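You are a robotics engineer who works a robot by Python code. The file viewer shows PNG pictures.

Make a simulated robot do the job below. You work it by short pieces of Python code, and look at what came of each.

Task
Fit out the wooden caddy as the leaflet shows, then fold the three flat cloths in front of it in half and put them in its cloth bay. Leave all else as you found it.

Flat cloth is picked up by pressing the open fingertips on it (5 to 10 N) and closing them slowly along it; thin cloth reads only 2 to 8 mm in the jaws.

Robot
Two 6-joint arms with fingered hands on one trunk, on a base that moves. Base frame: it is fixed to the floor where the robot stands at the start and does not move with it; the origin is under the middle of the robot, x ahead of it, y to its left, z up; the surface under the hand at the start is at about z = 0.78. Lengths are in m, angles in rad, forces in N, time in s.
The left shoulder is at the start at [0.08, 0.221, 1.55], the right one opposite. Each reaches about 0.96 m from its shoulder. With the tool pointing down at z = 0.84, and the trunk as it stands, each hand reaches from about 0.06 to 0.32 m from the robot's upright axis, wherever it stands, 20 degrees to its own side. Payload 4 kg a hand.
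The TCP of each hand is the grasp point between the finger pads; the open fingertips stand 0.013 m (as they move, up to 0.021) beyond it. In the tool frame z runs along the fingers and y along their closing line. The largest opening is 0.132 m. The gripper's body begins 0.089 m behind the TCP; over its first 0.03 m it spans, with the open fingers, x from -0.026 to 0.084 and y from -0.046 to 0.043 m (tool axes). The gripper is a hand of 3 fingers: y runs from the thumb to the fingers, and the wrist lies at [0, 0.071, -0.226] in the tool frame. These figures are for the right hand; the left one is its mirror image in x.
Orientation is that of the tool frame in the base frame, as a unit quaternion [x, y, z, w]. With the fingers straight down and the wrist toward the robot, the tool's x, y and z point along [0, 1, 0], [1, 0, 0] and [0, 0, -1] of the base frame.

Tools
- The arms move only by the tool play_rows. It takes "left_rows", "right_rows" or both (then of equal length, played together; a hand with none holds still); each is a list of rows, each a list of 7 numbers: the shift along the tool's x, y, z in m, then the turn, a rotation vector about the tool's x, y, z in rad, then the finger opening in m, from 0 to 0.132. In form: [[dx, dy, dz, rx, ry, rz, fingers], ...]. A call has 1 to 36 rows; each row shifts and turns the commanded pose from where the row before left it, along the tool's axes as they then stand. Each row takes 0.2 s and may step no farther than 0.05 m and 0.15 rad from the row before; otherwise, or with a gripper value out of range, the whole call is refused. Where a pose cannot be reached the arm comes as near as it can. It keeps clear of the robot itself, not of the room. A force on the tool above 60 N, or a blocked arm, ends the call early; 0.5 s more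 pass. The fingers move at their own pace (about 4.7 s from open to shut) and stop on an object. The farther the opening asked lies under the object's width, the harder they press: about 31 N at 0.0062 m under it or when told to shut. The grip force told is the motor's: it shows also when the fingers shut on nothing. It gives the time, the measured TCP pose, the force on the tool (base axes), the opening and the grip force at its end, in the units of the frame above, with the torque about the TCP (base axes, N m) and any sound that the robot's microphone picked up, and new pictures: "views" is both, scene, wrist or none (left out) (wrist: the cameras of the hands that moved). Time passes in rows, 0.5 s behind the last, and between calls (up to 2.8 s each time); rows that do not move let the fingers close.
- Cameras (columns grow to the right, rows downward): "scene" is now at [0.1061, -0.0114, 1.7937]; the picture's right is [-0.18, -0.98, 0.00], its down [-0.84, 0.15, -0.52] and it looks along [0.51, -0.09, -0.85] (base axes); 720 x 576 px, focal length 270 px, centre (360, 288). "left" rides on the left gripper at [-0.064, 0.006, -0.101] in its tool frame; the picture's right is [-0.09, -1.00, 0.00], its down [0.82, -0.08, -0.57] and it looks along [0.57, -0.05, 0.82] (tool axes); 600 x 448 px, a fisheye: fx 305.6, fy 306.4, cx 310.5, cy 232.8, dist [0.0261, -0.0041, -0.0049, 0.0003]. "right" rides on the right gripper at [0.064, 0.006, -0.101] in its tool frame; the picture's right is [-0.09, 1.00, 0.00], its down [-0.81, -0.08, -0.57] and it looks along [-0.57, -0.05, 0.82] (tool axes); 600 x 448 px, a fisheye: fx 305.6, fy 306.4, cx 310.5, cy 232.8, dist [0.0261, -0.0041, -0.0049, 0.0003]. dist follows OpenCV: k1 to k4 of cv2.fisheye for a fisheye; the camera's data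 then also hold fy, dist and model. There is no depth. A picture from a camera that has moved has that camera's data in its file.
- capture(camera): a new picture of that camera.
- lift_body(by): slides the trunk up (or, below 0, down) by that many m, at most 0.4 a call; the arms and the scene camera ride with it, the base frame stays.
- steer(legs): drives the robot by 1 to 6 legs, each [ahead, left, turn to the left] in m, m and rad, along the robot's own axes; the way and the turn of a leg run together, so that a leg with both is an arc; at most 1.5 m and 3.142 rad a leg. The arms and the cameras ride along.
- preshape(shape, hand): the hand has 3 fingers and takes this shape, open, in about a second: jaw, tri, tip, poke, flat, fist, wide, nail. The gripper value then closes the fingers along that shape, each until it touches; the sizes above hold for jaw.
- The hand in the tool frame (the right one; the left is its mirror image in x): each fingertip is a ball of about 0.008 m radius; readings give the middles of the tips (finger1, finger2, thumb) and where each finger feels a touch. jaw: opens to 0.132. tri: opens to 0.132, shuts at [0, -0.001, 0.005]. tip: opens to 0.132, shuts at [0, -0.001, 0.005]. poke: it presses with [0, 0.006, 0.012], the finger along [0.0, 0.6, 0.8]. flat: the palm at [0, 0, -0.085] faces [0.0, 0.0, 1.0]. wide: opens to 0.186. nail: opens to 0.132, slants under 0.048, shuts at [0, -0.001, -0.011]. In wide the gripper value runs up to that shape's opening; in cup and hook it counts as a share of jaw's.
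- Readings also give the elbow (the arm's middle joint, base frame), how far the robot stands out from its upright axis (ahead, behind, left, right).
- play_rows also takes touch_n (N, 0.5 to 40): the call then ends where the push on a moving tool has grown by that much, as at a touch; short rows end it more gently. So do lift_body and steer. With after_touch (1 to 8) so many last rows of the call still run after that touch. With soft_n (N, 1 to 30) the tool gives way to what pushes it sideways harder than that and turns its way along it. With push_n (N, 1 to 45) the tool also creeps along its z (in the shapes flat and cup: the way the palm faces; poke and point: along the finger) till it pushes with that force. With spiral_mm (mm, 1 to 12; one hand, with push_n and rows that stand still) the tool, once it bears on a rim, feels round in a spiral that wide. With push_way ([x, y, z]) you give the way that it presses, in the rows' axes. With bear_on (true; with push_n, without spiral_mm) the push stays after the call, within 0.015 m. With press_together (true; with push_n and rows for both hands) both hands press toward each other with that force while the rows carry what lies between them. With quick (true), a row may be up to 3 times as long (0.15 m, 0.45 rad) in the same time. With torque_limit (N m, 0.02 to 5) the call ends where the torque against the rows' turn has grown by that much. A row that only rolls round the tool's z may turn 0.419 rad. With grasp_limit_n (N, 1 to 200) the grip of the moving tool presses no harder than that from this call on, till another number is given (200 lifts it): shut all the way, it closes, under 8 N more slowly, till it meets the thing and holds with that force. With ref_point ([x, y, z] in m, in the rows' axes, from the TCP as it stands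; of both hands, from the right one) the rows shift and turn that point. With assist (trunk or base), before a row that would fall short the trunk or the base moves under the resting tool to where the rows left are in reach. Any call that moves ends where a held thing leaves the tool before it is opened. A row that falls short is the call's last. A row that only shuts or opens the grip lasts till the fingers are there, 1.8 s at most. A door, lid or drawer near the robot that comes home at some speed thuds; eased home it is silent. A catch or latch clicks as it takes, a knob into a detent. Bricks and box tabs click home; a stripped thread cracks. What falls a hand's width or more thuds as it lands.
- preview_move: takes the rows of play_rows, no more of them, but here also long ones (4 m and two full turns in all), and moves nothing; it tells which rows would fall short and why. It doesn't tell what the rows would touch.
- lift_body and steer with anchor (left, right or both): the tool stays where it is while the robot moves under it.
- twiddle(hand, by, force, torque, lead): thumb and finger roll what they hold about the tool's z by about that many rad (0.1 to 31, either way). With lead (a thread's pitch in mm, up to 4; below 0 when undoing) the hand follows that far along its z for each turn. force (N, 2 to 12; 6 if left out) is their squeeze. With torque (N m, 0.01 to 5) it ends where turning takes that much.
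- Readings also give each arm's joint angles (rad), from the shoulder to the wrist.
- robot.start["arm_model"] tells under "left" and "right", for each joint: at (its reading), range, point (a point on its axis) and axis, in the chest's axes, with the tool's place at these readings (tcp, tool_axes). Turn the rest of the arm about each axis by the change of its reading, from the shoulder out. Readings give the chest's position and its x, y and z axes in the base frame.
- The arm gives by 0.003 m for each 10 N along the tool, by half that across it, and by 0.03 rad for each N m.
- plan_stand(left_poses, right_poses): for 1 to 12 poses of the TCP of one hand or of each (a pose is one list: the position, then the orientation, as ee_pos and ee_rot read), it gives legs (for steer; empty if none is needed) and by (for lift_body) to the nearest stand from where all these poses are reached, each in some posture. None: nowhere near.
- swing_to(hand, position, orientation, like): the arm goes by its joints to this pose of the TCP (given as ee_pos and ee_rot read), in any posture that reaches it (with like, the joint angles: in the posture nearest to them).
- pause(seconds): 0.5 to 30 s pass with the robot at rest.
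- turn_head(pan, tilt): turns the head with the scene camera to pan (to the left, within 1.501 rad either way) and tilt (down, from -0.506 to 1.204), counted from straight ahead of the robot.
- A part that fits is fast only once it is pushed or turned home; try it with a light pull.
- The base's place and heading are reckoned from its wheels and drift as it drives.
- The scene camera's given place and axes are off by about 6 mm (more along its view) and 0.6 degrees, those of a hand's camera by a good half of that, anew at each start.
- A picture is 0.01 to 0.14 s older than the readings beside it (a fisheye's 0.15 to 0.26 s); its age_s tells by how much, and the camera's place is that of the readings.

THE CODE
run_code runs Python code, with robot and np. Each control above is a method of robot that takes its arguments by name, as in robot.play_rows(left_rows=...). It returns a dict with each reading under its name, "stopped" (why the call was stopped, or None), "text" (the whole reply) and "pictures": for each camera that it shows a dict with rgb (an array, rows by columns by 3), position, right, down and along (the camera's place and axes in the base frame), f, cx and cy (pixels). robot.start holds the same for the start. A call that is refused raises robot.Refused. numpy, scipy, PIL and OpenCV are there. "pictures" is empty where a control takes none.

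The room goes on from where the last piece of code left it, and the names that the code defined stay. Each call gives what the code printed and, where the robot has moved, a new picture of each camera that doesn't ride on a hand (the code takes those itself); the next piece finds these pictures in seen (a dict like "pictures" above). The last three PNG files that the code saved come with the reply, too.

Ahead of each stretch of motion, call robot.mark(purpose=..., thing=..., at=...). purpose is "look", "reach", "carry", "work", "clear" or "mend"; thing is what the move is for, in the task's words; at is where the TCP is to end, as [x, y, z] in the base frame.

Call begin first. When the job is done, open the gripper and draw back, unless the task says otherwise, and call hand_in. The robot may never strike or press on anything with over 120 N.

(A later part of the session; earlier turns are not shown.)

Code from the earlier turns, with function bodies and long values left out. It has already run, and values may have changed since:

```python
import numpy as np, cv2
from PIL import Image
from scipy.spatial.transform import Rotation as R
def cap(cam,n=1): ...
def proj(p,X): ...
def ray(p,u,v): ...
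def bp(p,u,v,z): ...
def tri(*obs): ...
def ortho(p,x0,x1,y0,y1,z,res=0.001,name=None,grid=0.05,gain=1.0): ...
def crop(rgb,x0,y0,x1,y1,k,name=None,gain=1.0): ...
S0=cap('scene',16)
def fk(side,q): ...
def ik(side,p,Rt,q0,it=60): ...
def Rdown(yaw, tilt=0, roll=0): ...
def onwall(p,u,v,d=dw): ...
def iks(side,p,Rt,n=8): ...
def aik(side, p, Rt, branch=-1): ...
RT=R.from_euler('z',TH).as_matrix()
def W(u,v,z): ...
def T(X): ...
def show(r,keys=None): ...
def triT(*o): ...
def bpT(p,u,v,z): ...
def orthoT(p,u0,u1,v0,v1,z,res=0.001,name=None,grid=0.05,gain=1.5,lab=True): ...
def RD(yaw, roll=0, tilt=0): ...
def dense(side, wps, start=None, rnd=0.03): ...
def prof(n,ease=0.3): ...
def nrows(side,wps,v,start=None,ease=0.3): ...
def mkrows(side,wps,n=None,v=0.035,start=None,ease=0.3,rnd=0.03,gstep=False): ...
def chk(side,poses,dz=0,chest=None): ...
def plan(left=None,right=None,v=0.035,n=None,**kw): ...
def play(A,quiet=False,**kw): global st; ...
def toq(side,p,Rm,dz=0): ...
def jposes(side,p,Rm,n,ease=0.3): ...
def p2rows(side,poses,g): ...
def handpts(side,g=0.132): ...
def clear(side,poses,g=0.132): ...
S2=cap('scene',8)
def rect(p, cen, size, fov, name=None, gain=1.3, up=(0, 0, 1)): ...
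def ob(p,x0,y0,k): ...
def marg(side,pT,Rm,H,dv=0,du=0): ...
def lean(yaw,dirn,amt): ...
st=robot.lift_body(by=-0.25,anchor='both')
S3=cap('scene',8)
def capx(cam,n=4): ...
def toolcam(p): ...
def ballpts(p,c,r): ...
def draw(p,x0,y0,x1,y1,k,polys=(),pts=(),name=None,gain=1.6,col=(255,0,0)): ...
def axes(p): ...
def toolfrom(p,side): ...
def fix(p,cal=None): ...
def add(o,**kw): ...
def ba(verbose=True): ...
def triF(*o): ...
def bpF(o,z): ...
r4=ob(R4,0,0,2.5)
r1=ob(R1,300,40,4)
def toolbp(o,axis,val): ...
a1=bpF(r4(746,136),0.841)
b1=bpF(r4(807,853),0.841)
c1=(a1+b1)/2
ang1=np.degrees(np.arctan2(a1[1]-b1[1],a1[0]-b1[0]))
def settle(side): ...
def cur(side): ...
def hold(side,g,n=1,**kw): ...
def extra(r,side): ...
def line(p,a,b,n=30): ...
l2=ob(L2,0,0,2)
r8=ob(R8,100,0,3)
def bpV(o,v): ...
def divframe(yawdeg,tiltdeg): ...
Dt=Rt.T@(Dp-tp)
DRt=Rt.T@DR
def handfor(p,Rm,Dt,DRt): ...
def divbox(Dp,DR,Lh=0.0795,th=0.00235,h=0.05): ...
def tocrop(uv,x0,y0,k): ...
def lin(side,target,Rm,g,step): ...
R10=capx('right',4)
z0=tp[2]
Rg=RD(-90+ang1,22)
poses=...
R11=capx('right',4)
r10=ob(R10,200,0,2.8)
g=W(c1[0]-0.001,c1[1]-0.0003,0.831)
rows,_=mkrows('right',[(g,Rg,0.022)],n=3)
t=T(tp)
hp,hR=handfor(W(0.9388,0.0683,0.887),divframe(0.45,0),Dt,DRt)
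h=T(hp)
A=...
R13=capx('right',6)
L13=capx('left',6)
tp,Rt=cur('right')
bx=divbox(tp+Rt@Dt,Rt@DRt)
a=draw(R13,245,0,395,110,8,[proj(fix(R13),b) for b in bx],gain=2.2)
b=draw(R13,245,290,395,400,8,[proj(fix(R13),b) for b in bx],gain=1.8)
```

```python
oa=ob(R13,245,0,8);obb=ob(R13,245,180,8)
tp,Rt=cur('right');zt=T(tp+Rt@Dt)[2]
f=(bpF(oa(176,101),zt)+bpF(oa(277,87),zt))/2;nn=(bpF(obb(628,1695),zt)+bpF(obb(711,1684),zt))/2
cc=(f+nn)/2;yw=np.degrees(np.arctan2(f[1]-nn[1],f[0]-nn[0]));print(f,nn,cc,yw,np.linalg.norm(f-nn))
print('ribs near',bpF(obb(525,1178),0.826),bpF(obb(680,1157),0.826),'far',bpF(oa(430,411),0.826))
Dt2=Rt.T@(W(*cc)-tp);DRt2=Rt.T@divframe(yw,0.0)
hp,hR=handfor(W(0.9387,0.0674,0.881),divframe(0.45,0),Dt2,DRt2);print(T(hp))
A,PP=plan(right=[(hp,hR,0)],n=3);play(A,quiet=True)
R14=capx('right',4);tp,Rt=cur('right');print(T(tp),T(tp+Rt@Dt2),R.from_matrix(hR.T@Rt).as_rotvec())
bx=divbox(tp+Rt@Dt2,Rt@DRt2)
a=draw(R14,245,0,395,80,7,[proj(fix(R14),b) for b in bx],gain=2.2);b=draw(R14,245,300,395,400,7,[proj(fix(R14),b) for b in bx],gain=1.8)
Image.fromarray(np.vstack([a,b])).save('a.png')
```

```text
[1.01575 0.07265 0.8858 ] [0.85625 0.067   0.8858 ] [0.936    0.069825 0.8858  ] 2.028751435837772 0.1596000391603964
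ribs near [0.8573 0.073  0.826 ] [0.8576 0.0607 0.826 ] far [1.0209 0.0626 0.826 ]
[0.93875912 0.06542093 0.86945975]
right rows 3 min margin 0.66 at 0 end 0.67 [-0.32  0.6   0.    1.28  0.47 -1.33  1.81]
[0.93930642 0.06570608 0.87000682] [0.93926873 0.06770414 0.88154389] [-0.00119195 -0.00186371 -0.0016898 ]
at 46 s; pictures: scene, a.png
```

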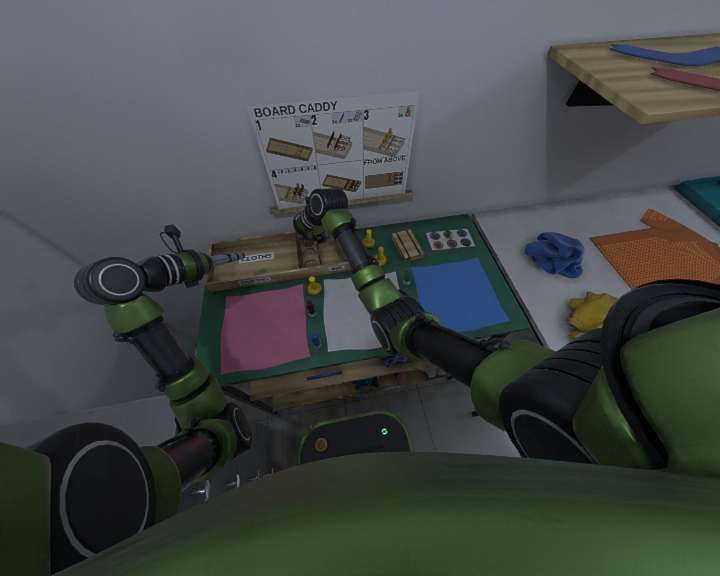

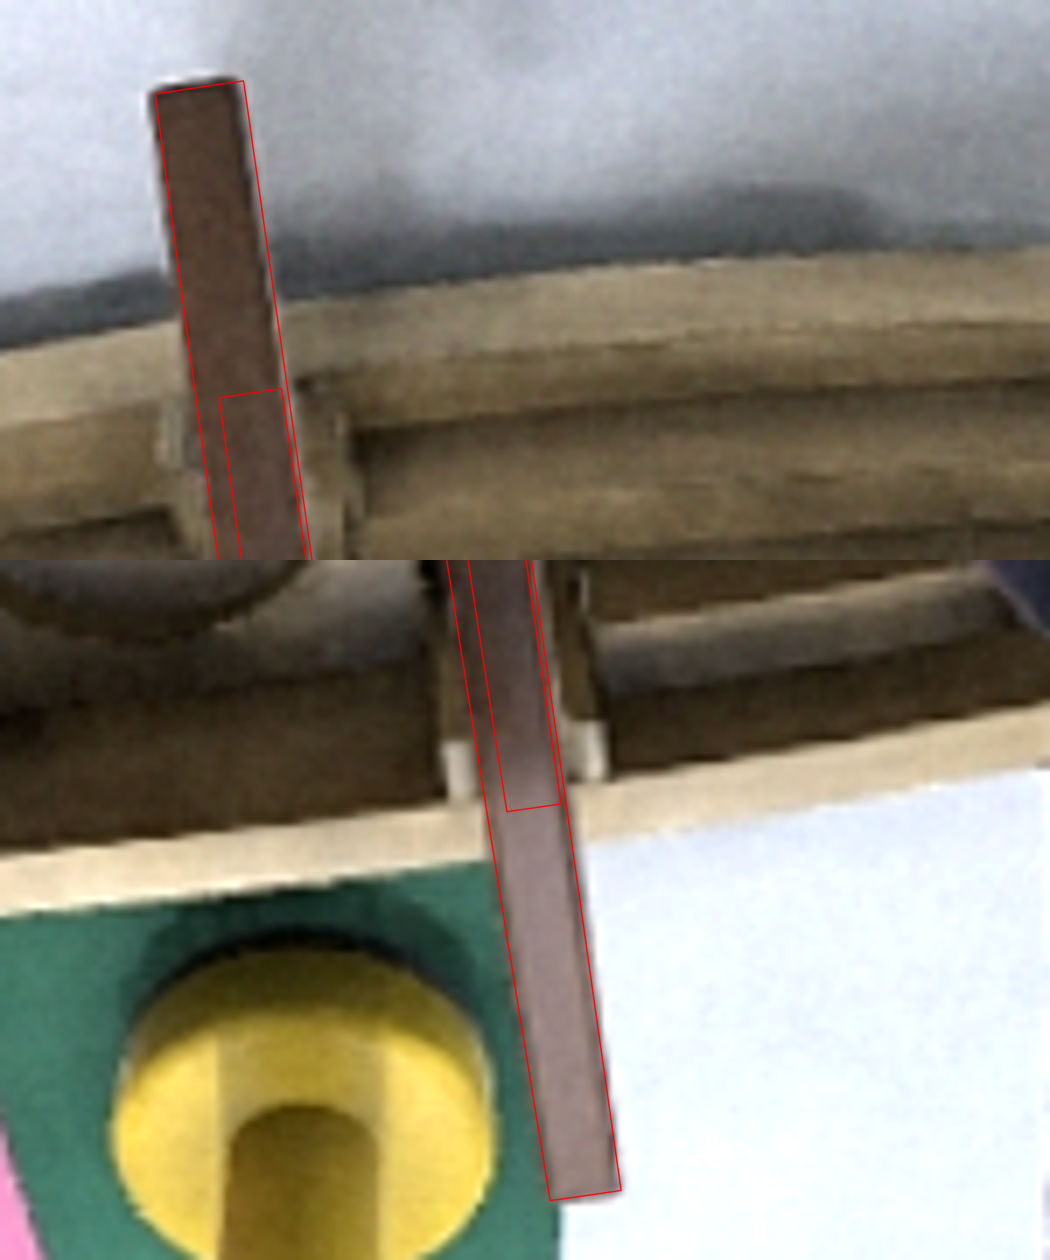

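```python
tg=hp.copy();tg[2]=0.828
play(lin('right',tg,hR,0,0.005),touch_n=6);extra(st,'right')
R15=capx('right',4);L15=capx('left',4);tp,Rt=cur('right');print(T(tp),T(tp+Rt@Dt2))
bx=divbox(tp+Rt@Dt2,Rt@DRt2)
draw(R15,100,0,600,448,2.8,[proj(fix(R15),b) for b in bx],gain=2,name='a.png')
draw(L15,450,60,580,240,6,[proj(fix(L15),b) for b in bx],name='b.png')
```

```text
stopped: stopped in row 9 (right hand): the force on the tool changed by as much as was asked; the commanded pose now lies on the row's line, as far along as the tool got t 48.5
left T [0.7775 0.3291 1.0116] F [-0.4, 0.0, -2.8] Tq [0.01, -0.37, -0.02] w 0.132 gf 0.1 q [0.347, 0.155, 0.0, 2.313, 0.892, -1.813, 1.555]
right T [0.9378 0.065  0.8334] F [-1.4, 0.6, 2.5] Tq [0.0, -0.04, -0.03] w 0.0033 gf 19.7 q [-0.326, 0.571, 0.0, 1.232, 0.476, -1.265, 1.77]
base [0.2128, 0.0673, 0.089] chest [0.2189, 0.0692, 1.3017]
right_touch [[0.0102, 0.0012, 0.0041], [-0.0125, 0.0019, 0.0036], [-0.0005, -0.0032, 0.0034]]
right joints allow a turn about the tool's z of [1.047, -5.061]
stopped in row 9 (right hand) the force on the tool changed by as much as was asked; the commanded pose now lies on the row's line, as far along as the tool got
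['right_touch: [[0.0102, 0.0012, 0.0041], [-0.0125, 0.0019, 0.0036], [-0.0005, -0.0032, 0.0034]]', "right joints allow a turn about the tool's z of: [1.047, -5.061]"] [[0.0126, 0.0069, 0.005], [-0.0123, 0.0085, 0.0045], [-0.0003, -0.0082, 0.0025]]
[0.93926163 0.06550097 0.83342994] [0.93918657 0.06747564 0.84497085]
at 49 s; pictures: scene, a.png, b.png
```

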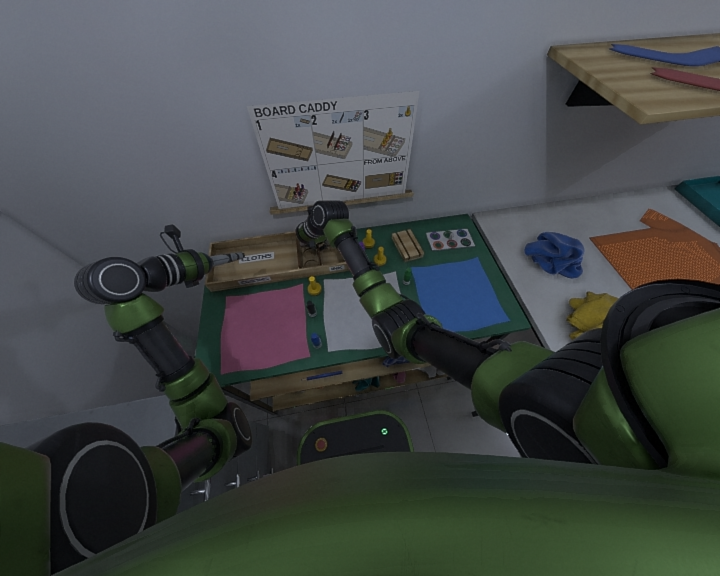

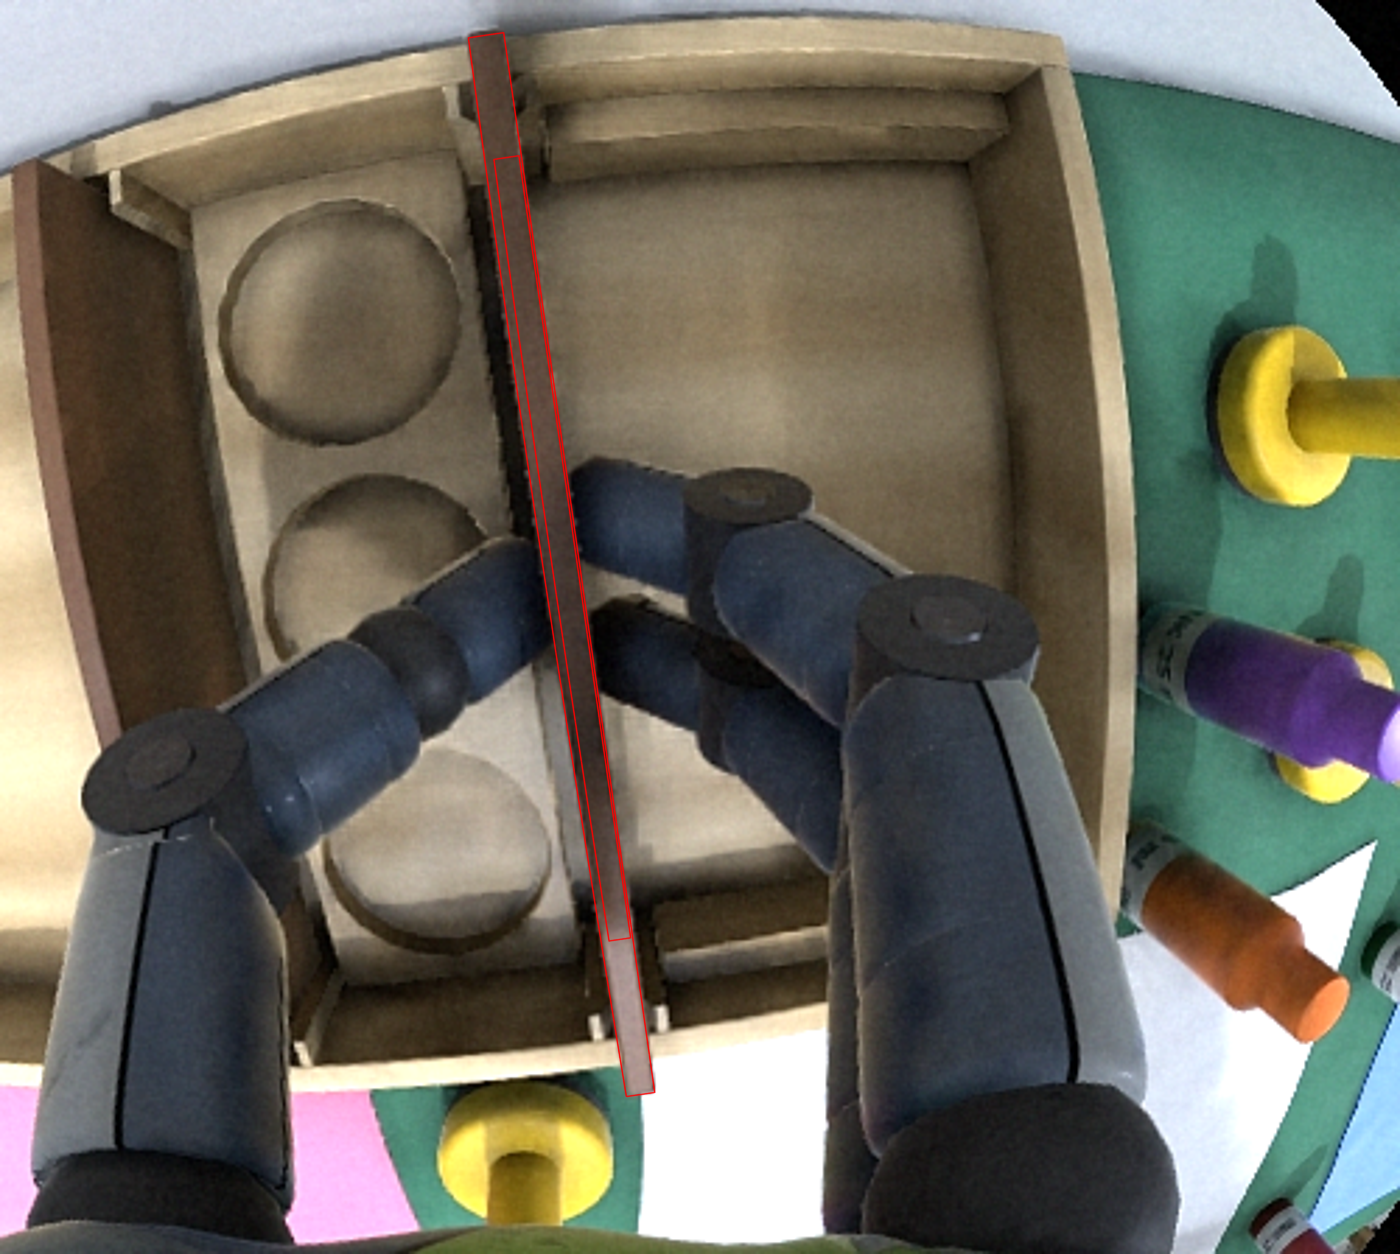

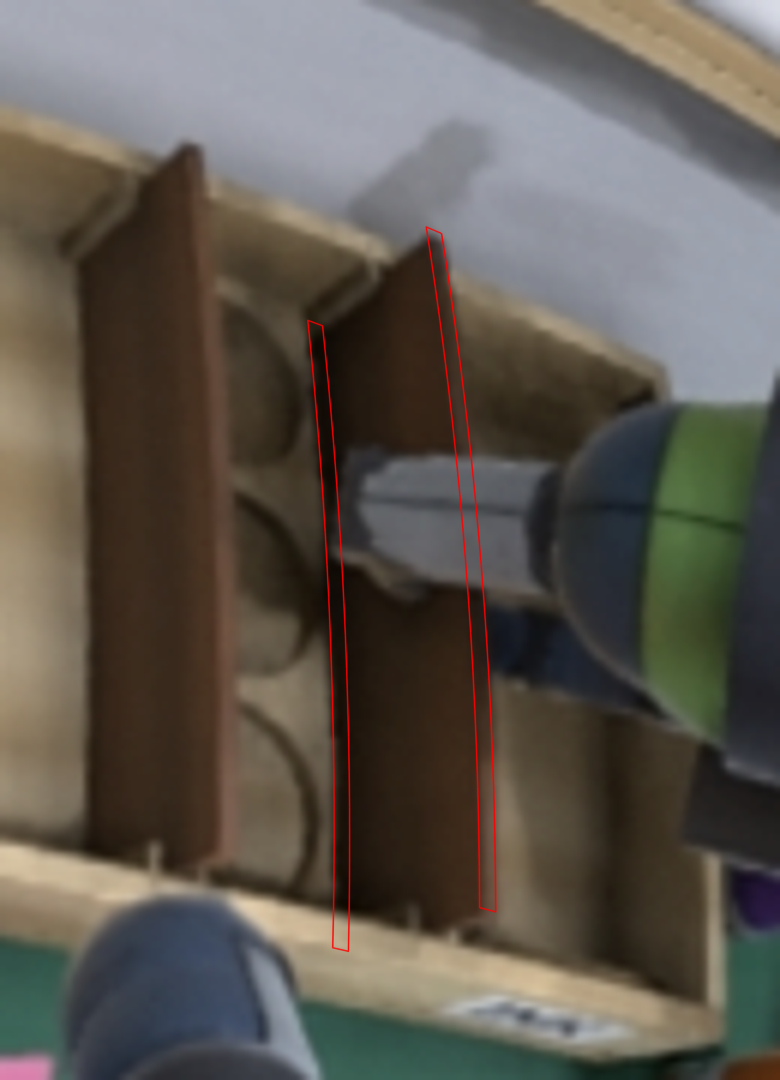

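```python
r15=ob(R15,100,0,2.8);r11=ob(R11,0,0,2.5)
print('bay back right inner',bpF(r15(1044,68),0.826),'outer',bpF(r15(1061,37),0.826),'right wall inner',bpF(r15(1108,600),0.826),bpF(r15(1099,900),0.826))
r13=ob(R13,245,0,8)
for z in (0.81,0.815,0.82): print('ledge',z,bpF(r15(800,88),z),bpF(r15(800,126),z),bpF(r15(760,935),z),bpF(r15(760,972),z))
print('post top',triF(r4(1411,524),r11(1457,520),r1(441,905)))
print('post base',bpF(r11(1398,508),0.787))
print('plate',bpF(r11(1200,308),0.787),bpF(r4(1478,650),0.787),bpF(r1(299,598),0.787),bpF(r1(613,595),0.787),bpF(r1(260,1042),0.787),bpF(r1(507,1027),0.787))
def wallclr(side,pT,Rm):
    sx=1 if side=='right' else -1
    pts=[((0.064*sx,0.006,-0.108),0.024),((0,0,-0.11),0.0),((0,0.018,-0.115),0.028),((0,-0.018,-0.115),0.028),((0,0.071,-0.226),0.065),((0,0.035,-0.18),0.042),((0.012,0.046,-0.047),0.0125),((-0.012,0.046,-0.047),0.0125),((0,-0.051,-0.047),0.0125),((0.012,0.035,-0.08),0.013),((-0.012,0.035,-0.08),0.013),((0,-0.036,-0.08),0.013)]
    m=9
    for q,r in pts:
        X=np.array(pT)+T(Rm@np.array(q)); d=1.042-X[0]
        if -0.30<X[1]<0.22:
            dz=max(0.925-X[2],X[2]-0.94,0);du=max(1.012-X[0],0); d=min(d,np.hypot(du,dz))
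            if X[2]>0.93: d=min(d,1.022+(X[2]-0.93)*0.05-X[0])
        m=min(m,d-r)
    return m
res=[]
for dv in (0.04,0,-0.05,-0.1):
  for H in (1.3,1.25,1.2):
    for rl in (-15,-10,-5,0,5,10,15):
      best=(-9,)
      for yaw in range(-180,180,10):
        Ra=RD(yaw,rl,4.5);Rb=RD(yaw-87,rl,4.5)
        qa,m=marg('right',(0.9245,-0.4165,0.81),Ra,H,dv)
        if m<best[0]:continue
        qb,m2=marg('right',(0.939,0.018,0.84),Rb,H,dv);m=min(m,m2)
        if m<best[0]:continue
        m=min(m,marg('right',(0.9245,-0.4165,0.88),Ra,H,dv)[1],marg('right',(0.939,0.018,0.88),Rb,H,dv)[1])
        if m<best[0] or (qa is not None and qb is not None and abs(qa[6]-qb[6])>3):continue
        if min(wallclr('right',(0.9245,-0.4165,0.81),Ra),wallclr('right',(0.939,0.018,0.84),Rb))<0.004: continue
        best=(round(m,2),dv,H,rl,yaw)
      if best[0]>-0.08:res.append(best)
print(sorted(res,reverse=True))
```

```text
bay back right inner [ 1.0217 -0.0262  0.826 ] outer [ 1.0287 -0.0318  0.826 ] right wall inner [ 0.9268 -0.0265  0.826 ] [ 0.8662 -0.0285  0.826 ]
ledge 0.81 [1.0222 0.015  0.81  ] [1.0147 0.0164 0.81  ] [0.865  0.0391 0.81  ] [0.8561 0.0395 0.81  ]
ledge 0.815 [1.0201 0.0168 0.815 ] [1.0127 0.0181 0.815 ] [0.8683 0.04   0.815 ] [0.8596 0.0404 0.815 ]
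ledge 0.82 [1.0179 0.0186 0.82  ] [1.0108 0.0198 0.82  ] [0.8715 0.041  0.82  ] [0.8632 0.0414 0.82  ]
post top (array([ 0.9248, -0.4189,  0.8107]), [[-0.4, -0.7], [-0.3, 0.7], [0.1, 0.5]])
post base [ 0.9246 -0.4163  0.787 ]
plate [ 0.9705 -0.3382  0.787 ] [ 0.8791 -0.496   0.787 ] [ 0.8862 -0.3345  0.787 ] [ 0.9703 -0.3381  0.787 ] [ 0.879  -0.4944  0.787 ] [ 0.9636 -0.4985  0.787 ]
[(np.float64(0.01), 0, 1.3, -10, 150), (np.float64(-0.01), 0.04, 1.3, 5, -110), (np.float64(-0.01), 0.04, 1.25, 15, -70), (np.float64(-0.01), 0.04, 1.2, -5, -120), (np.float64(-0.01), 0.04, 1.2, -10, -140), (np.float64(-0.01), 0, 1.3, 10, -140), (np.float64(-0.01), 0, 1.3, 5, -160), (np.float64(-0.01), 0, 1.3, -15, 150), (np.float64(-0.01), 0, 1.25, -15, -150), (np.float64(-0.01), 0, 1.2, -5, -100), (np.float64(-0.01), 0, 1.2, -15, -140), (np.float64(-0.01), -0.05, 1.3, 15, -110), (np.float64(-0.01), -0.05, 1.3, 5, -140), (np.float64(-0.01), -0.05, 1.3, 0, -90), (np.float64(-0.01), -0.05, 1.3, -5, -180), (np.float64(-0.01), -0.05, 1.25, 15, -120), (np.float64(-0.01), -0.05, 1.25, -5, -90), (np.float64(-0.01), -0.05, 1.2, 15, -130), (np.float64(-0.01), -0.05, 1.2, -10, -100), (np.float64(-0.01), -0.1, 1.25, 5, -130), (np.float64(-0.02), 0.04, 1.3, 0, -130), (np.float64(-0.02), 0.04, 1.3, -5, -150), (np.float64(-0.02), 0.04, 1.25, 0, -110), (np.float64(-0.02), 0.04, 1.25, -10, -150), (np.float64(-0.02), 0, 1.3, 0, -110), (np.float64(-0.02), 0, 1.3, -5, -130), (np.float64(-0.02), 0, 1.25, 5, -180), (np.float64(-0.02), 0, 1.25, 0, -90), (np.float64(-0.02), 0, 1.2, -10, -120), (np.float64(-0.02), -0.05, 1.3, -10, -130), (np.float64(-0.02), -0.05, 1.25, -10, 150), (np.float64(-0.02), -0.05, 1.2, 5, -170), (np.float64(-0.02), -0.05, 1.2, 0, 170), (np.float64(-0.02), -0.05, 1.2, -15, -120), (np.float64(-0.02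), -0.1, 1.3, -5, -90), (np.float64(-0.02), -0.1, 1.25, -15, 160), (np.float64(-0.02), -0.1, 1.2, -10, 160), (np.float64(-0.02), -0.1, 1.2, -15, 160), (np.float64(-0.03), 0.04, 1.3, 15, -140), (np.float64(-0.03), 0.04, 1.3, 10, -90), (np.float64(-0.03), 0.04, 1.25, 5, -90), (np.float64(-0.03), 0.04, 1.25, -5, -130), (np.float64(-0.03), 0, 1.25, 15, -140), (np.float64(-0.03), 0, 1.25, -5, -110), (np.float64(-0.03), 0, 1.2, 15, -150), (np.float64(-0.03), -0.05, 1.25, 5, -160), (np.float64(-0.03), -0.05, 1.25, 0, -180), (np.float64(-0.03), -0.05, 1.25, -15, -130), (np.float64(-0.03), -0.05, 1.2, 10, -150), (np.float64(-0.03), -0.1, 1.3, 5, -120), (np.float64(-0.03), -0.1, 1.3, 0, -140), (np.float64(-0.03), -0.1, 1.3, -10, -110), (np.float64(-0.03), -0.1, 1.3, -15, -130), (np.float64(-0.03), -0.1, 1.25, -10, -90), (np.float64(-0.04), 0.04, 1.3, -10, 140), (np.float64(-0.04), 0.04, 1.25, -15, -160), (np.float64(-0.04), 0.04, 1.2, 0, -90), (np.float64(-0.04), 0.04, 1.2, -15, -150), (np.float64(-0.04), 0, 1.3, 15, -70), (np.float64(-0.04), 0, 1.25, 10, -160), (np.float64(-0.04), 0, 1.25, -10, -130), (np.float64(-0.04), -0.05, 1.3, 10, -60), (np.float64(-0.04), -0.05, 1.25, 10, -140), (np.float64(-0.04), -0.1, 1.25, 10, -120), (np.float64(-0.04), -0.1, 1.2, 10, -130), (np.float64(-0.04), -0.1, 1.2, 0, -170), (np.float64(-0.05), 0.04, 1.3, -15, 140), (np.float64(-0.05), 0.04, 1.2, 5, -70), (np.float64(-0.05), -0.05, 1.3, -15, 150), (np.float64(-0.05), -0.1, 1.25, 0, -160), (np.float64(-0.05), -0.1, 1.25, -5, -180), (np.float64(-0.05), -0.1, 1.2, 5, -150), (np.float64(-0.06), 0.04, 1.25, 10, -70), (np.float64(-0.06), -0.05, 1.2, -5, 140), (np.float64(-0.06), -0.1, 1.3, 15, -60), (np.float64(-0.06), -0.1, 1.3, 10, -110), (np.float64(-0.06), -0.1, 1.25, 15, -110), (np.float64(-0.07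), 0.04, 1.2, 15, -50), (np.float64(-0.07), 0, 1.2, 5, -40), (np.float64(-0.07), -0.1, 1.2, 15, -120)]
at 49 s; pictures: none, as the robot has not moved
```

```python
S4=cap('scene',8);S4['cam']='scene';S0['cam']='scene'
Image.fromarray(np.vstack([crop(S0['rgb'],220,300,460,420,6,gain=2.2),crop(S4['rgb'],220,320,540,460,4.5,gain=2.2)])).save('a.png')
```

```text
at 49 s; pictures: a.png
```

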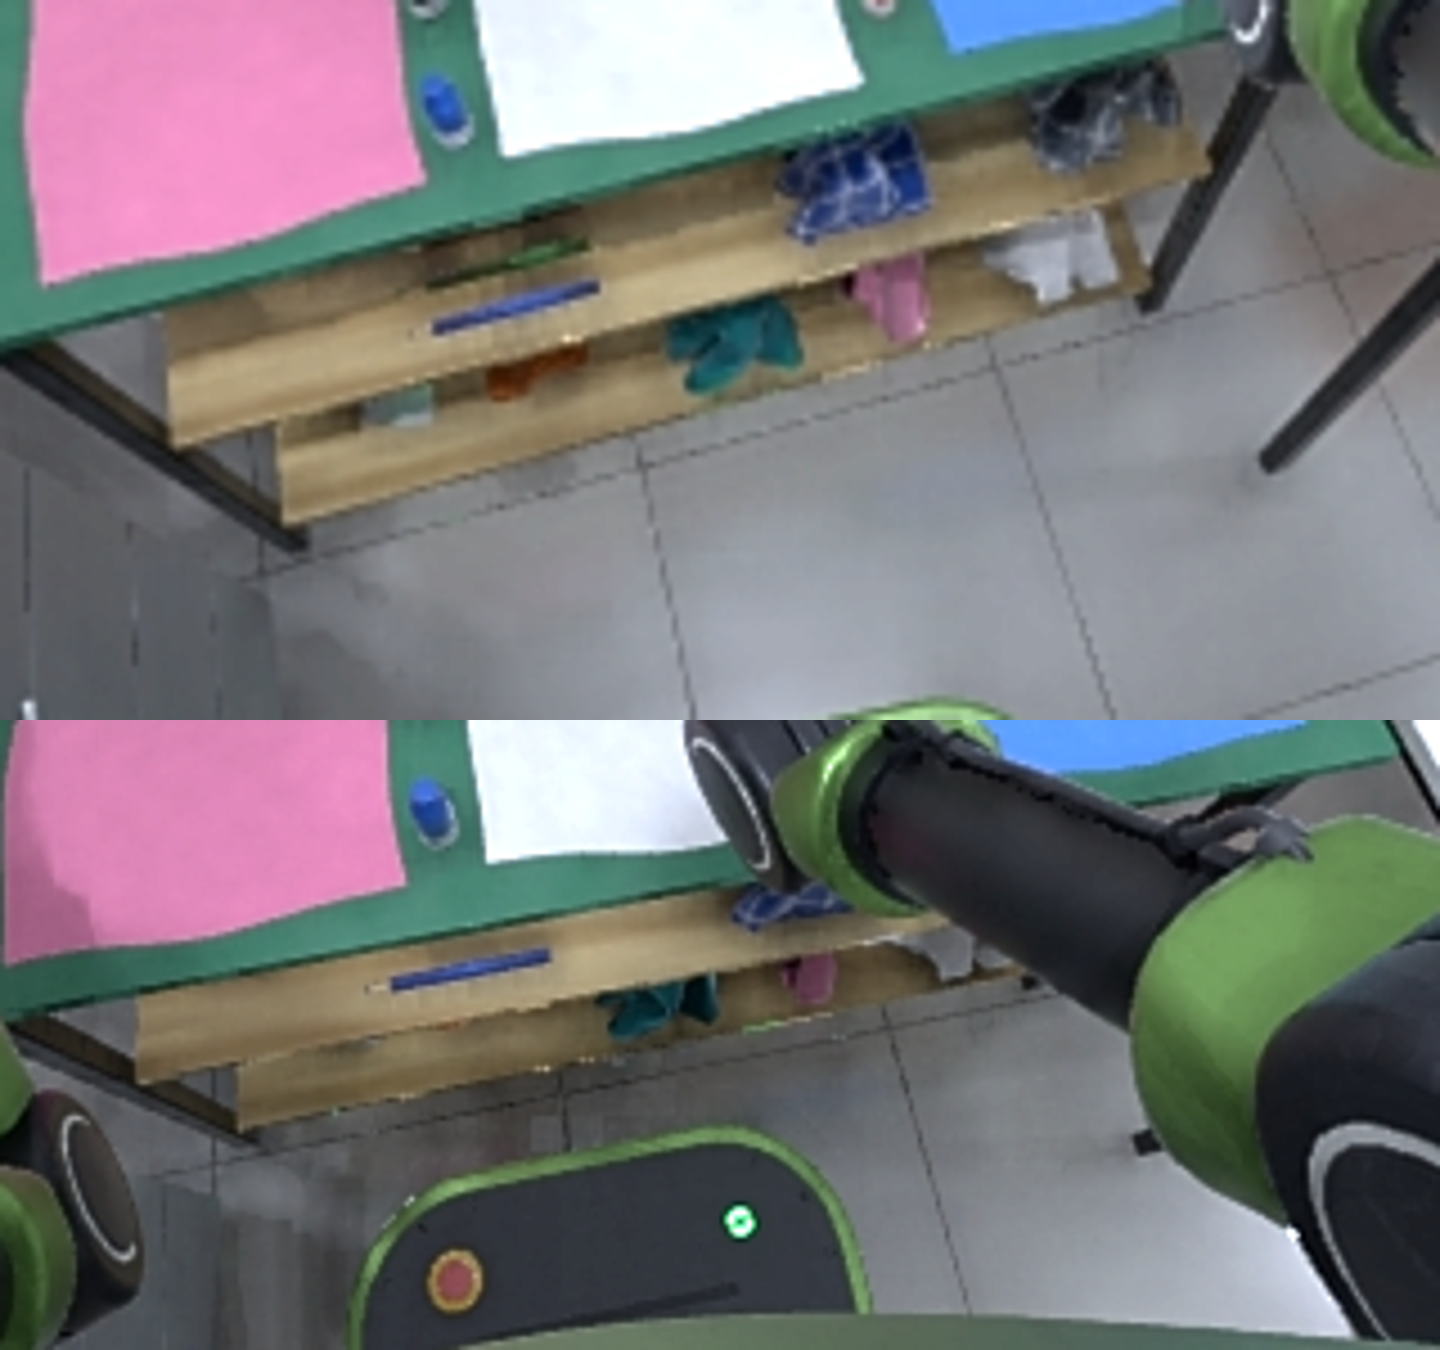

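```python
s0=ob(S0,220,300,6);s4=ob(S4,220,160,4.5)
print('upper shelf',triF(s0(172,447),s4(137,1083)),'lower',triF(s0(283,524),s4(238,1130)),'leg',bpF(s0(303,550),0),bpF(s4(255,1146),0),'white leg',bpF(s0(1270,472),0),bpF(s4(1140,1153),0))
s3=ob(S3,0,0,1);s1=ob(S2,0,0,1)
print('base light',triF(s1(380.5,435),s3(384.5,431.5)),[bpF(s4(*xy),0.25) for xy in [(560,1155),(868,1310),(350,1330)]])
def marg2(side,pT,Rm,H,dv=0,du=0):
    c=W(0.224+du,0.049+dv,H);p=RT.T@(W(*pT)-c);M=RT.T@Rm
    q,m=aik(side,p,M,-1)
    if q is None: return None,-1
    return q,m
res=[]
for du in (0,0.02):
 for dv in (-0.12,-0.16,-0.2):
  for H in (1.3,1.27,1.24):
    for rl in (0,5):
      best=(-9,)
      for yaw in range(-90,-30,4):
        Ra=RD(yaw,rl,4.5);Rb=RD(yaw-87,rl,4.5)
        m=min([marg2('right',(0.9245,-0.4165,z),Ra,H,dv,du)[1] for z in (0.805,0.885)]+[marg2('right',(0.939,0.018,z),Rb,H,dv,du)[1] for z in (0.835,0.885)])
        qa=marg2('right',(0.9245,-0.4165,0.85),Ra,H,dv,du)[0];qb=marg2('right',(0.939,0.018,0.85),Rb,H,dv,du)[0]
        if m<best[0] or m<0 or abs(qa[6]-qb[6])>3:continue
        wc=min(wallclr('right',(0.9245,-0.4165,0.81),Ra),wallclr('right',(0.939,0.018,0.84),Rb))
        best=(round(float(m),2),du,dv,H,rl,yaw,round(float(wc),3))
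      if best[0]>0:res.append(best)
for x in sorted(res,reverse=True):print(x)
```

```text
upper shelf (array([0.5617, 0.4217, 0.4155]), [[-0.0, 0.0], [0.0, 0.0]]) lower (array([0.5613, 0.4199, 0.1015]), [[0.1, -0.0], [-0.1, 0.0]]) leg [0.5572 0.429  0.    ] [0.5577 0.4273 0.    ] white leg [ 0.3651 -0.5835  0.    ] [ 0.3725 -0.5809  0.    ]
base light (array([ 0.3712, -0.0822,  0.297 ]), [[-0.0, -0.0], [0.0, 0.0]]) [array([0.4598, 0.0732, 0.25  ]), array([ 0.2835, -0.1856,  0.25  ]), array([0.3503, 0.2815, 0.25  ])]
at 49 s; pictures: none, as the robot has not moved
```

```python
for du,dv,H in [(0.025,-0.16,1.3),(0.025,-0.16,1.25),(0.025,-0.08,1.3),(0.025,-0.08,1.25)]:
    print('--',du,dv,H)
    for yaw in (-50,-60,-70,-80):
        o=[marg2('right',(0.9245,-0.4165,z),RD(yaw,0,4.5),H,dv,du) for z in (0.805,0.87)]+[marg2('right',(0.939,0.018,z),RD(yaw-87,0,4.5),H,dv,du) for z in (0.835,0.87)]
        print(yaw,[(round(float(m),2),None if q is None else q[[3,5,6]].round(2).tolist()) for q,m in o])
```

```text
-- 0.025 -0.16 1.3
-50 [(-0.02, [0.71, -2.03, 0.77]), (-0.2, [0.92, -2.2, 0.87]), (0.16, [0.72, -1.0, 2.84]), (0.14, [0.83, -1.11, 2.86])]
-60 [(0.03, [0.78, -1.98, 0.95]), (-0.14, [0.97, -2.14, 1.06]), (-0.06, [0.74, -0.99, 3.07]), (-0.07, [0.85, -1.09, 3.07])]
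-70 [(0.09, [0.84, -1.92, 1.12]), (-0.07, [1.02, -2.08, 1.23]), (0.01, [0.74, -0.99, -2.99]), (0.0, [0.84, -1.1, -3.0])]
-80 [(0.15, [0.9, -1.85, 1.29]), (0.01, [1.07, -2.0, 1.4]), (0.23, [0.72, -1.01, -2.77]), (0.21, [0.83, -1.11, -2.79])]
-- 0.025 -0.16 1.25
-50 [(-0.16, [0.88, -2.17, 0.85]), (-0.3, [1.02, -2.31, 0.95]), (0.13, [0.87, -1.15, 2.87]), (0.12, [0.94, -1.23, 2.88])]
-60 [(-0.1, [0.93, -2.11, 1.03]), (-0.24, [1.06, -2.25, 1.14]), (-0.07, [0.88, -1.13, 3.07]), (-0.08, [0.95, -1.22, 3.08])]
-70 [(-0.04, [0.98, -2.04, 1.21]), (-0.17, [1.11, -2.17, 1.31]), (-0.0, [0.88, -1.14, -3.0]), (-0.01, [0.95, -1.22, -3.01])]
-80 [(0.04, [1.04, -1.97, 1.37]), (-0.09, [1.16, -2.1, 1.48]), (0.2, [0.86, -1.15, -2.8]), (0.18, [0.93, -1.24, -2.82])]
-- 0.025 -0.08 1.3
-50 [(0.07, [0.42, -1.94, 0.6]), (-0.17, [0.74, -2.18, 0.7]), (0.25, [1.0, -1.15, 2.75]), (0.23, [1.08, -1.24, 2.77])]
-60 [(0.08, [0.53, -1.93, 0.78]), (-0.12, [0.8, -2.13, 0.89]), (0.05, [1.02, -1.13, 2.95]), (0.04, [1.1, -1.22, 2.96])]
-70 [(0.11, [0.62, -1.89, 0.96]), (-0.07, [0.86, -2.08, 1.07]), (-0.12, [1.03, -1.12, -3.13]), (-0.12, [1.1, -1.21, -3.13])]
-80 [(0.16, [0.71, -1.85, 1.13]), (-0.0, [0.92, -2.01, 1.24]), (0.08, [1.02, -1.13, -2.92]), (0.07, [1.1, -1.22, -2.93])]
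-- 0.025 -0.08 1.25
-50 [(-0.13, [0.7, -2.13, 0.68]), (-0.29, [0.87, -2.3, 0.77]), (0.22, [1.11, -1.28, 2.78]), (0.21, [1.17, -1.36, 2.8])]
-60 [(-0.08, [0.75, -2.09, 0.87]), (-0.24, [0.91, -2.25, 0.97]), (0.04, [1.13, -1.26, 2.97]), (0.03, [1.18, -1.34, 2.97])]
-70 [(-0.03, [0.81, -2.04, 1.05]), (-0.18, [0.96, -2.18, 1.15]), (-0.13, [1.13, -1.25, -3.13]), (-0.13, [1.19, -1.33, -3.13])]
-80 [(0.03, [0.88, -1.98, 1.22]), (-0.11, [1.02, -2.11, 1.32]), (0.07, [1.13, -1.26, -2.94]), (0.05, [1.18, -1.34, -2.95])]
at 49 s; pictures: none, as the robot has not moved
```

```python
res=[]
for du in (0.025,):
 for dv in (0,-0.05,-0.1,-0.15,-0.2):
  for H in (1.38,1.36,1.34,1.32,1.3):
    for rl in (0,5,10,15):
      best=(-9,)
      for yaw in range(-80,-30,3):
        Ra=RD(yaw,rl,4.5);Rb=RD(yaw-87,rl,4.5)
        o=[marg2('right',(0.9245,-0.4165,z),Ra,H,dv,du) for z in (0.803,0.825)]+[marg2('right',(0.939,0.018,z),Rb,H,dv,du) for z in (0.833,0.87)]
        m=min(x[1] for x in o)
        if m<best[0] or m<0 or abs(o[0][0][6]-o[2][0][6])>3:continue
        wc=min(wallclr('right',(0.9245,-0.4165,0.81),Ra),wallclr('right',(0.939,0.018,0.84),Rb))
        best=(rl,round(float(m),2),du,dv,H,yaw,round(float(wc),3),round(float(min(x[0][3] for x in o)),2));best=(best[1],)+best
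      if best[0]>0.03:res.append(best[1:])
for x in sorted(res,key=lambda x:(x[0],-x[1])):print(x)
```

```text
(0, 0.07, 0.025, -0.15, 1.34, -53, 0.007, 0.46)
(0, 0.04, 0.025, -0.1, 1.32, -56, 0.009, 0.42)
(5, 0.11, 0.025, -0.15, 1.36, -50, 0.012, 0.45)
(5, 0.09, 0.025, -0.05, 1.32, -59, 0.018, 0.34)
(5, 0.09, 0.025, -0.1, 1.34, -56, 0.016, 0.48)
(5, 0.05, 0.025, -0.15, 1.34, -53, 0.014, 0.64)
(10, 0.14, 0.025, -0.15, 1.38, -47, 0.019, 0.35)
(10, 0.13, 0.025, -0.1, 1.36, -53, 0.022, 0.42)
(10, 0.1, 0.025, -0.05, 1.34, -59, 0.025, 0.38)
(10, 0.09, 0.025, -0.15, 1.36, -50, 0.02, 0.57)
(10, 0.08, 0.025, 0, 1.3, -62, 0.027, 0.35)
(10, 0.07, 0.025, -0.1, 1.34, -56, 0.023, 0.63)
(10, 0.06, 0.025, -0.05, 1.32, -59, 0.025, 0.56)
(10, 0.04, 0.025, -0.15, 1.34, -53, 0.022, 0.67)
(15, 0.15, 0.025, -0.15, 1.38, -47, 0.027, 0.49)
(15, 0.12, 0.025, -0.1, 1.36, -50, 0.028, 0.5)
(15, 0.11, 0.025, 0, 1.32, -62, 0.033, 0.36)
(15, 0.11, 0.025, -0.05, 1.34, -56, 0.03, 0.48)
(15, 0.1, 0.025, -0.1, 1.38, -53, 0.029, 0.34)
(15, 0.08, 0.025, -0.15, 1.36, -47, 0.027, 0.63)
(15, 0.07, 0.025, -0.05, 1.36, -59, 0.031, 0.32)
(15, 0.06, 0.025, 0, 1.3, -62, 0.033, 0.54)
(15, 0.06, 0.025, -0.05, 1.32, -59, 0.031, 0.67)
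(15, 0.06, 0.025, -0.1, 1.34, -53, 0.029, 0.69)
(15, 0.04, 0.025, -0.15, 1.34, -50, 0.028, 0.71)
at 49 s; pictures: none, as the robot has not moved
```

```python
robot.mark(purpose='clear',thing='second divider',at=(cur('right')[0]+[0,0,0.06]).tolist())
play({'right_rows':[[0,0,0,0,0,0,0.026]]},quiet=True)
st=robot.lift_body(by=0.058);show(st)
tp,Rt=cur('right');print(T(tp))
R16=capx('right',4);L16=capx('left',4)
hov=W(0.9245-0.025-0.012,-0.4165+0.15,0.872)
A,PP=plan(right=[(W(0.915,-0.17,0.90),RD(-76,20,2),0.026),(hov,RD(-58,16,4.5),0.026)],v=0.035,rnd=0.05)
print(chk('right',PP['right'])[0],clear('right',PP['right'],0.026))
crop(R16['rgb'],0,0,600,448,2.2,'a.png',gain=1.6)
```

```text
stopped: None t 51.0
left T [0.7769 0.3291 1.0694] F [-0.9, 0.0, -4.0] Tq [0.0, -0.54, -0.04] w 0.132 gf 0.1 q [0.349, 0.152, 0.0, 2.314, 0.892, -1.813, 1.553]
right T [0.9369 0.0646 0.8902] F [-0.9, 0.3, 0.7] Tq [-0.04, -0.11, -0.06] w 0.0266 gf 0.1 q [-0.326, 0.569, 0.0, 1.232, 0.476, -1.265, 1.77]
base [0.2128, 0.0673, 0.089] chest [0.2191, 0.0691, 1.3601]
[0.93840702 0.06524259 0.89025726]
right rows 13 min margin -0.01 at 12 end -0.01 [ 0.3   0.61  0.    1.13  0.65 -2.01  0.8 ]
[ 0.74  0.7   0.64  0.56  0.49  0.42  0.34  0.28  0.2   0.11  0.05  0.01
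 -0.01] zmin 0.855 umax 0.988
at 51 s; pictures: scene, a.png
```

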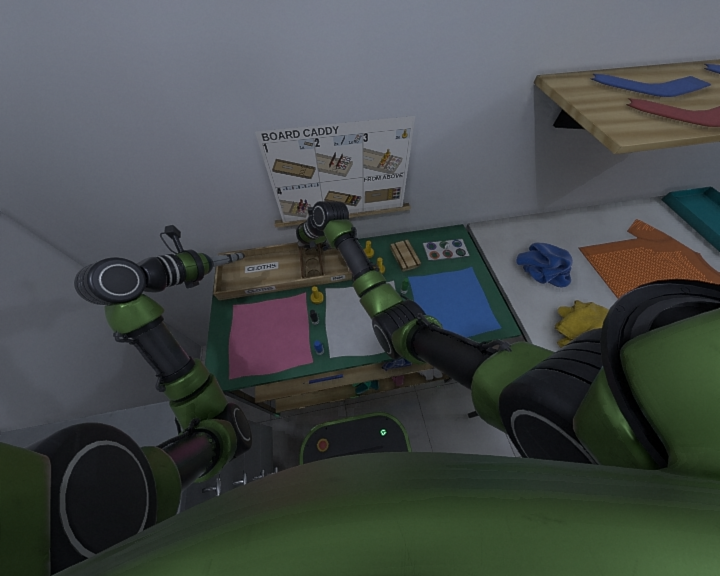

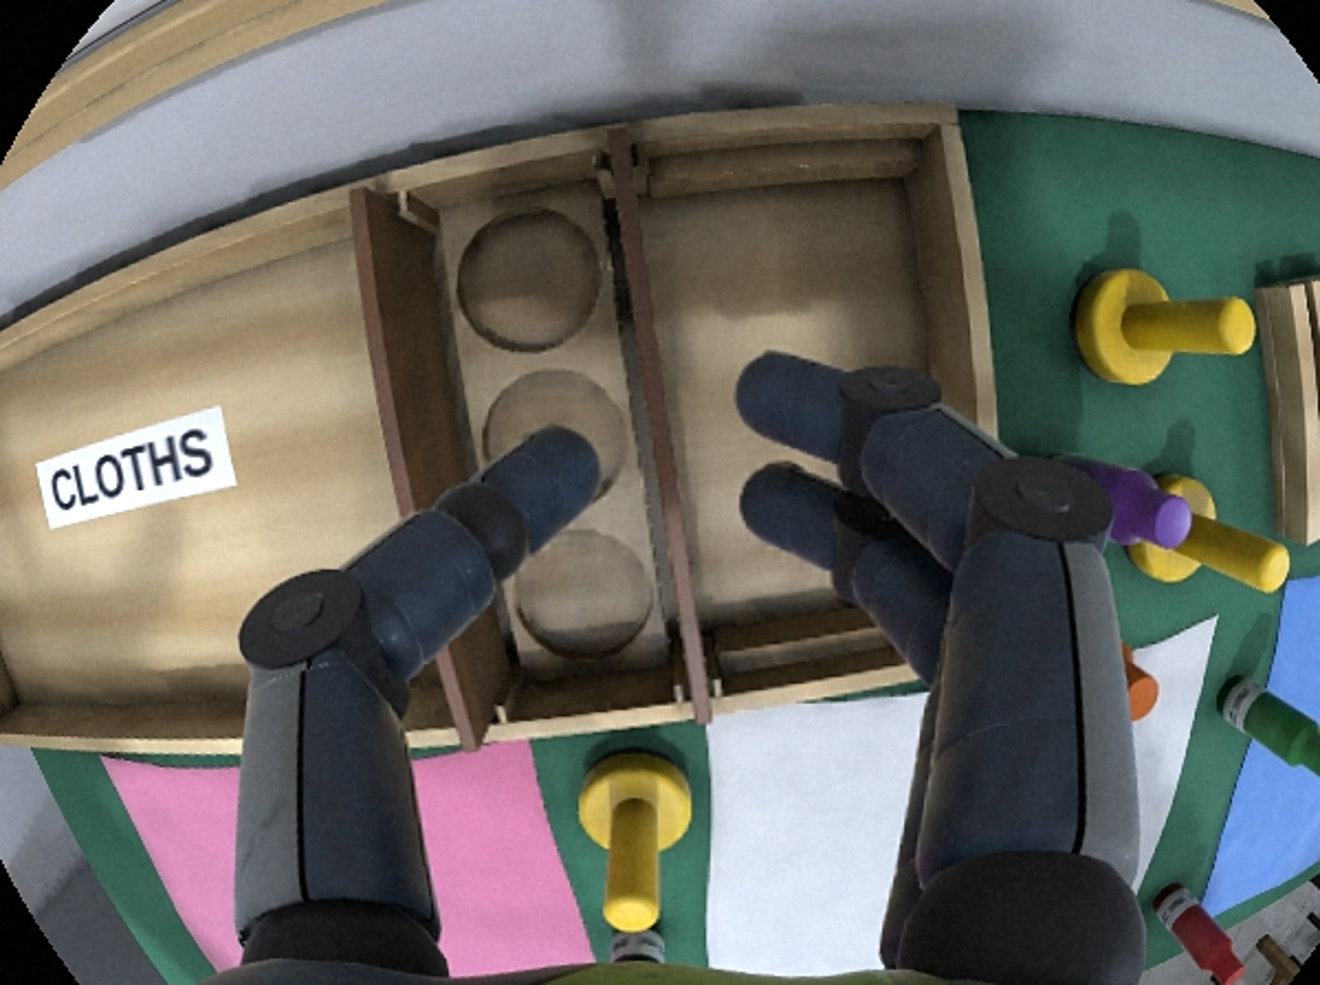

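```python
hov=W(0.9245-0.025-0.008,-0.4165+0.15,0.858)
A,PP=plan(right=[(W(0.915,-0.18,0.898),RD(-76,20,2),0.026),(hov,RD(-58,15,4.5),0.026)],v=0.035,rnd=0.04)
print(chk('right',PP['right'])[0],np.array([T(p) for p,_ in PP['right']]).round(3)[-7:])
robot.mark(purpose='reach',thing='ring plate',at=W(0.9245,-0.4165,0.806).tolist())
play(A,quiet=True)
R17=capx('right',4)
st=robot.steer(legs=[[0.025,-0.15,0.0]]);show(st);print(st['stands out'])
R18=capx('right',6);L18=capx('left',6);S5=capx('scene',6);print(T(cur('right')[0]))
crop(R18['rgb'],0,0,600,448,2.5,'a.png',gain=1.4)
crop(L18['rgb'],0,0,600,448,2.5,'b.png',gain=1.4)
```

```text
right rows 13 min margin 0.03 at 12 end 0.03 [ 0.29  0.63  0.    1.06  0.62 -1.98  0.78]
[0.74 0.7  0.64 0.57 0.49 0.42 0.35 0.28 0.21 0.13 0.07 0.04 0.03] [[ 0.92  -0.123  0.896]
 [ 0.917 -0.156  0.897]
 [ 0.912 -0.188  0.891]
 [ 0.904 -0.219  0.88 ]
 [ 0.898 -0.242  0.869]
 [ 0.894 -0.258  0.862]
 [ 0.892 -0.266  0.858]]
stopped: None t 56.6
left T [0.802  0.1771 1.0707] F [-0.5, 0.4, -4.1] Tq [-0.05, -0.51, -0.08] w 0.132 gf 0.0 q [0.349, 0.154, 0.0, 2.314, 0.892, -1.813, 1.555]
right T [ 0.9152 -0.4177  0.8578] F [-0.3, -0.2, 0.6] Tq [0.01, -0.02, -0.03] w 0.0266 gf 0.1 q [0.297, 0.607, 0.0, 1.101, 0.625, -1.993, 0.798]
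base [0.2519, -0.0766, 0.094] chest [0.258, -0.0815, 1.3601]
[0.72, 0.29, 0.39, 0.45]
[ 0.91649665 -0.41721546  0.8577388 ]
at 57 s; pictures: scene, a.png, b.png
```

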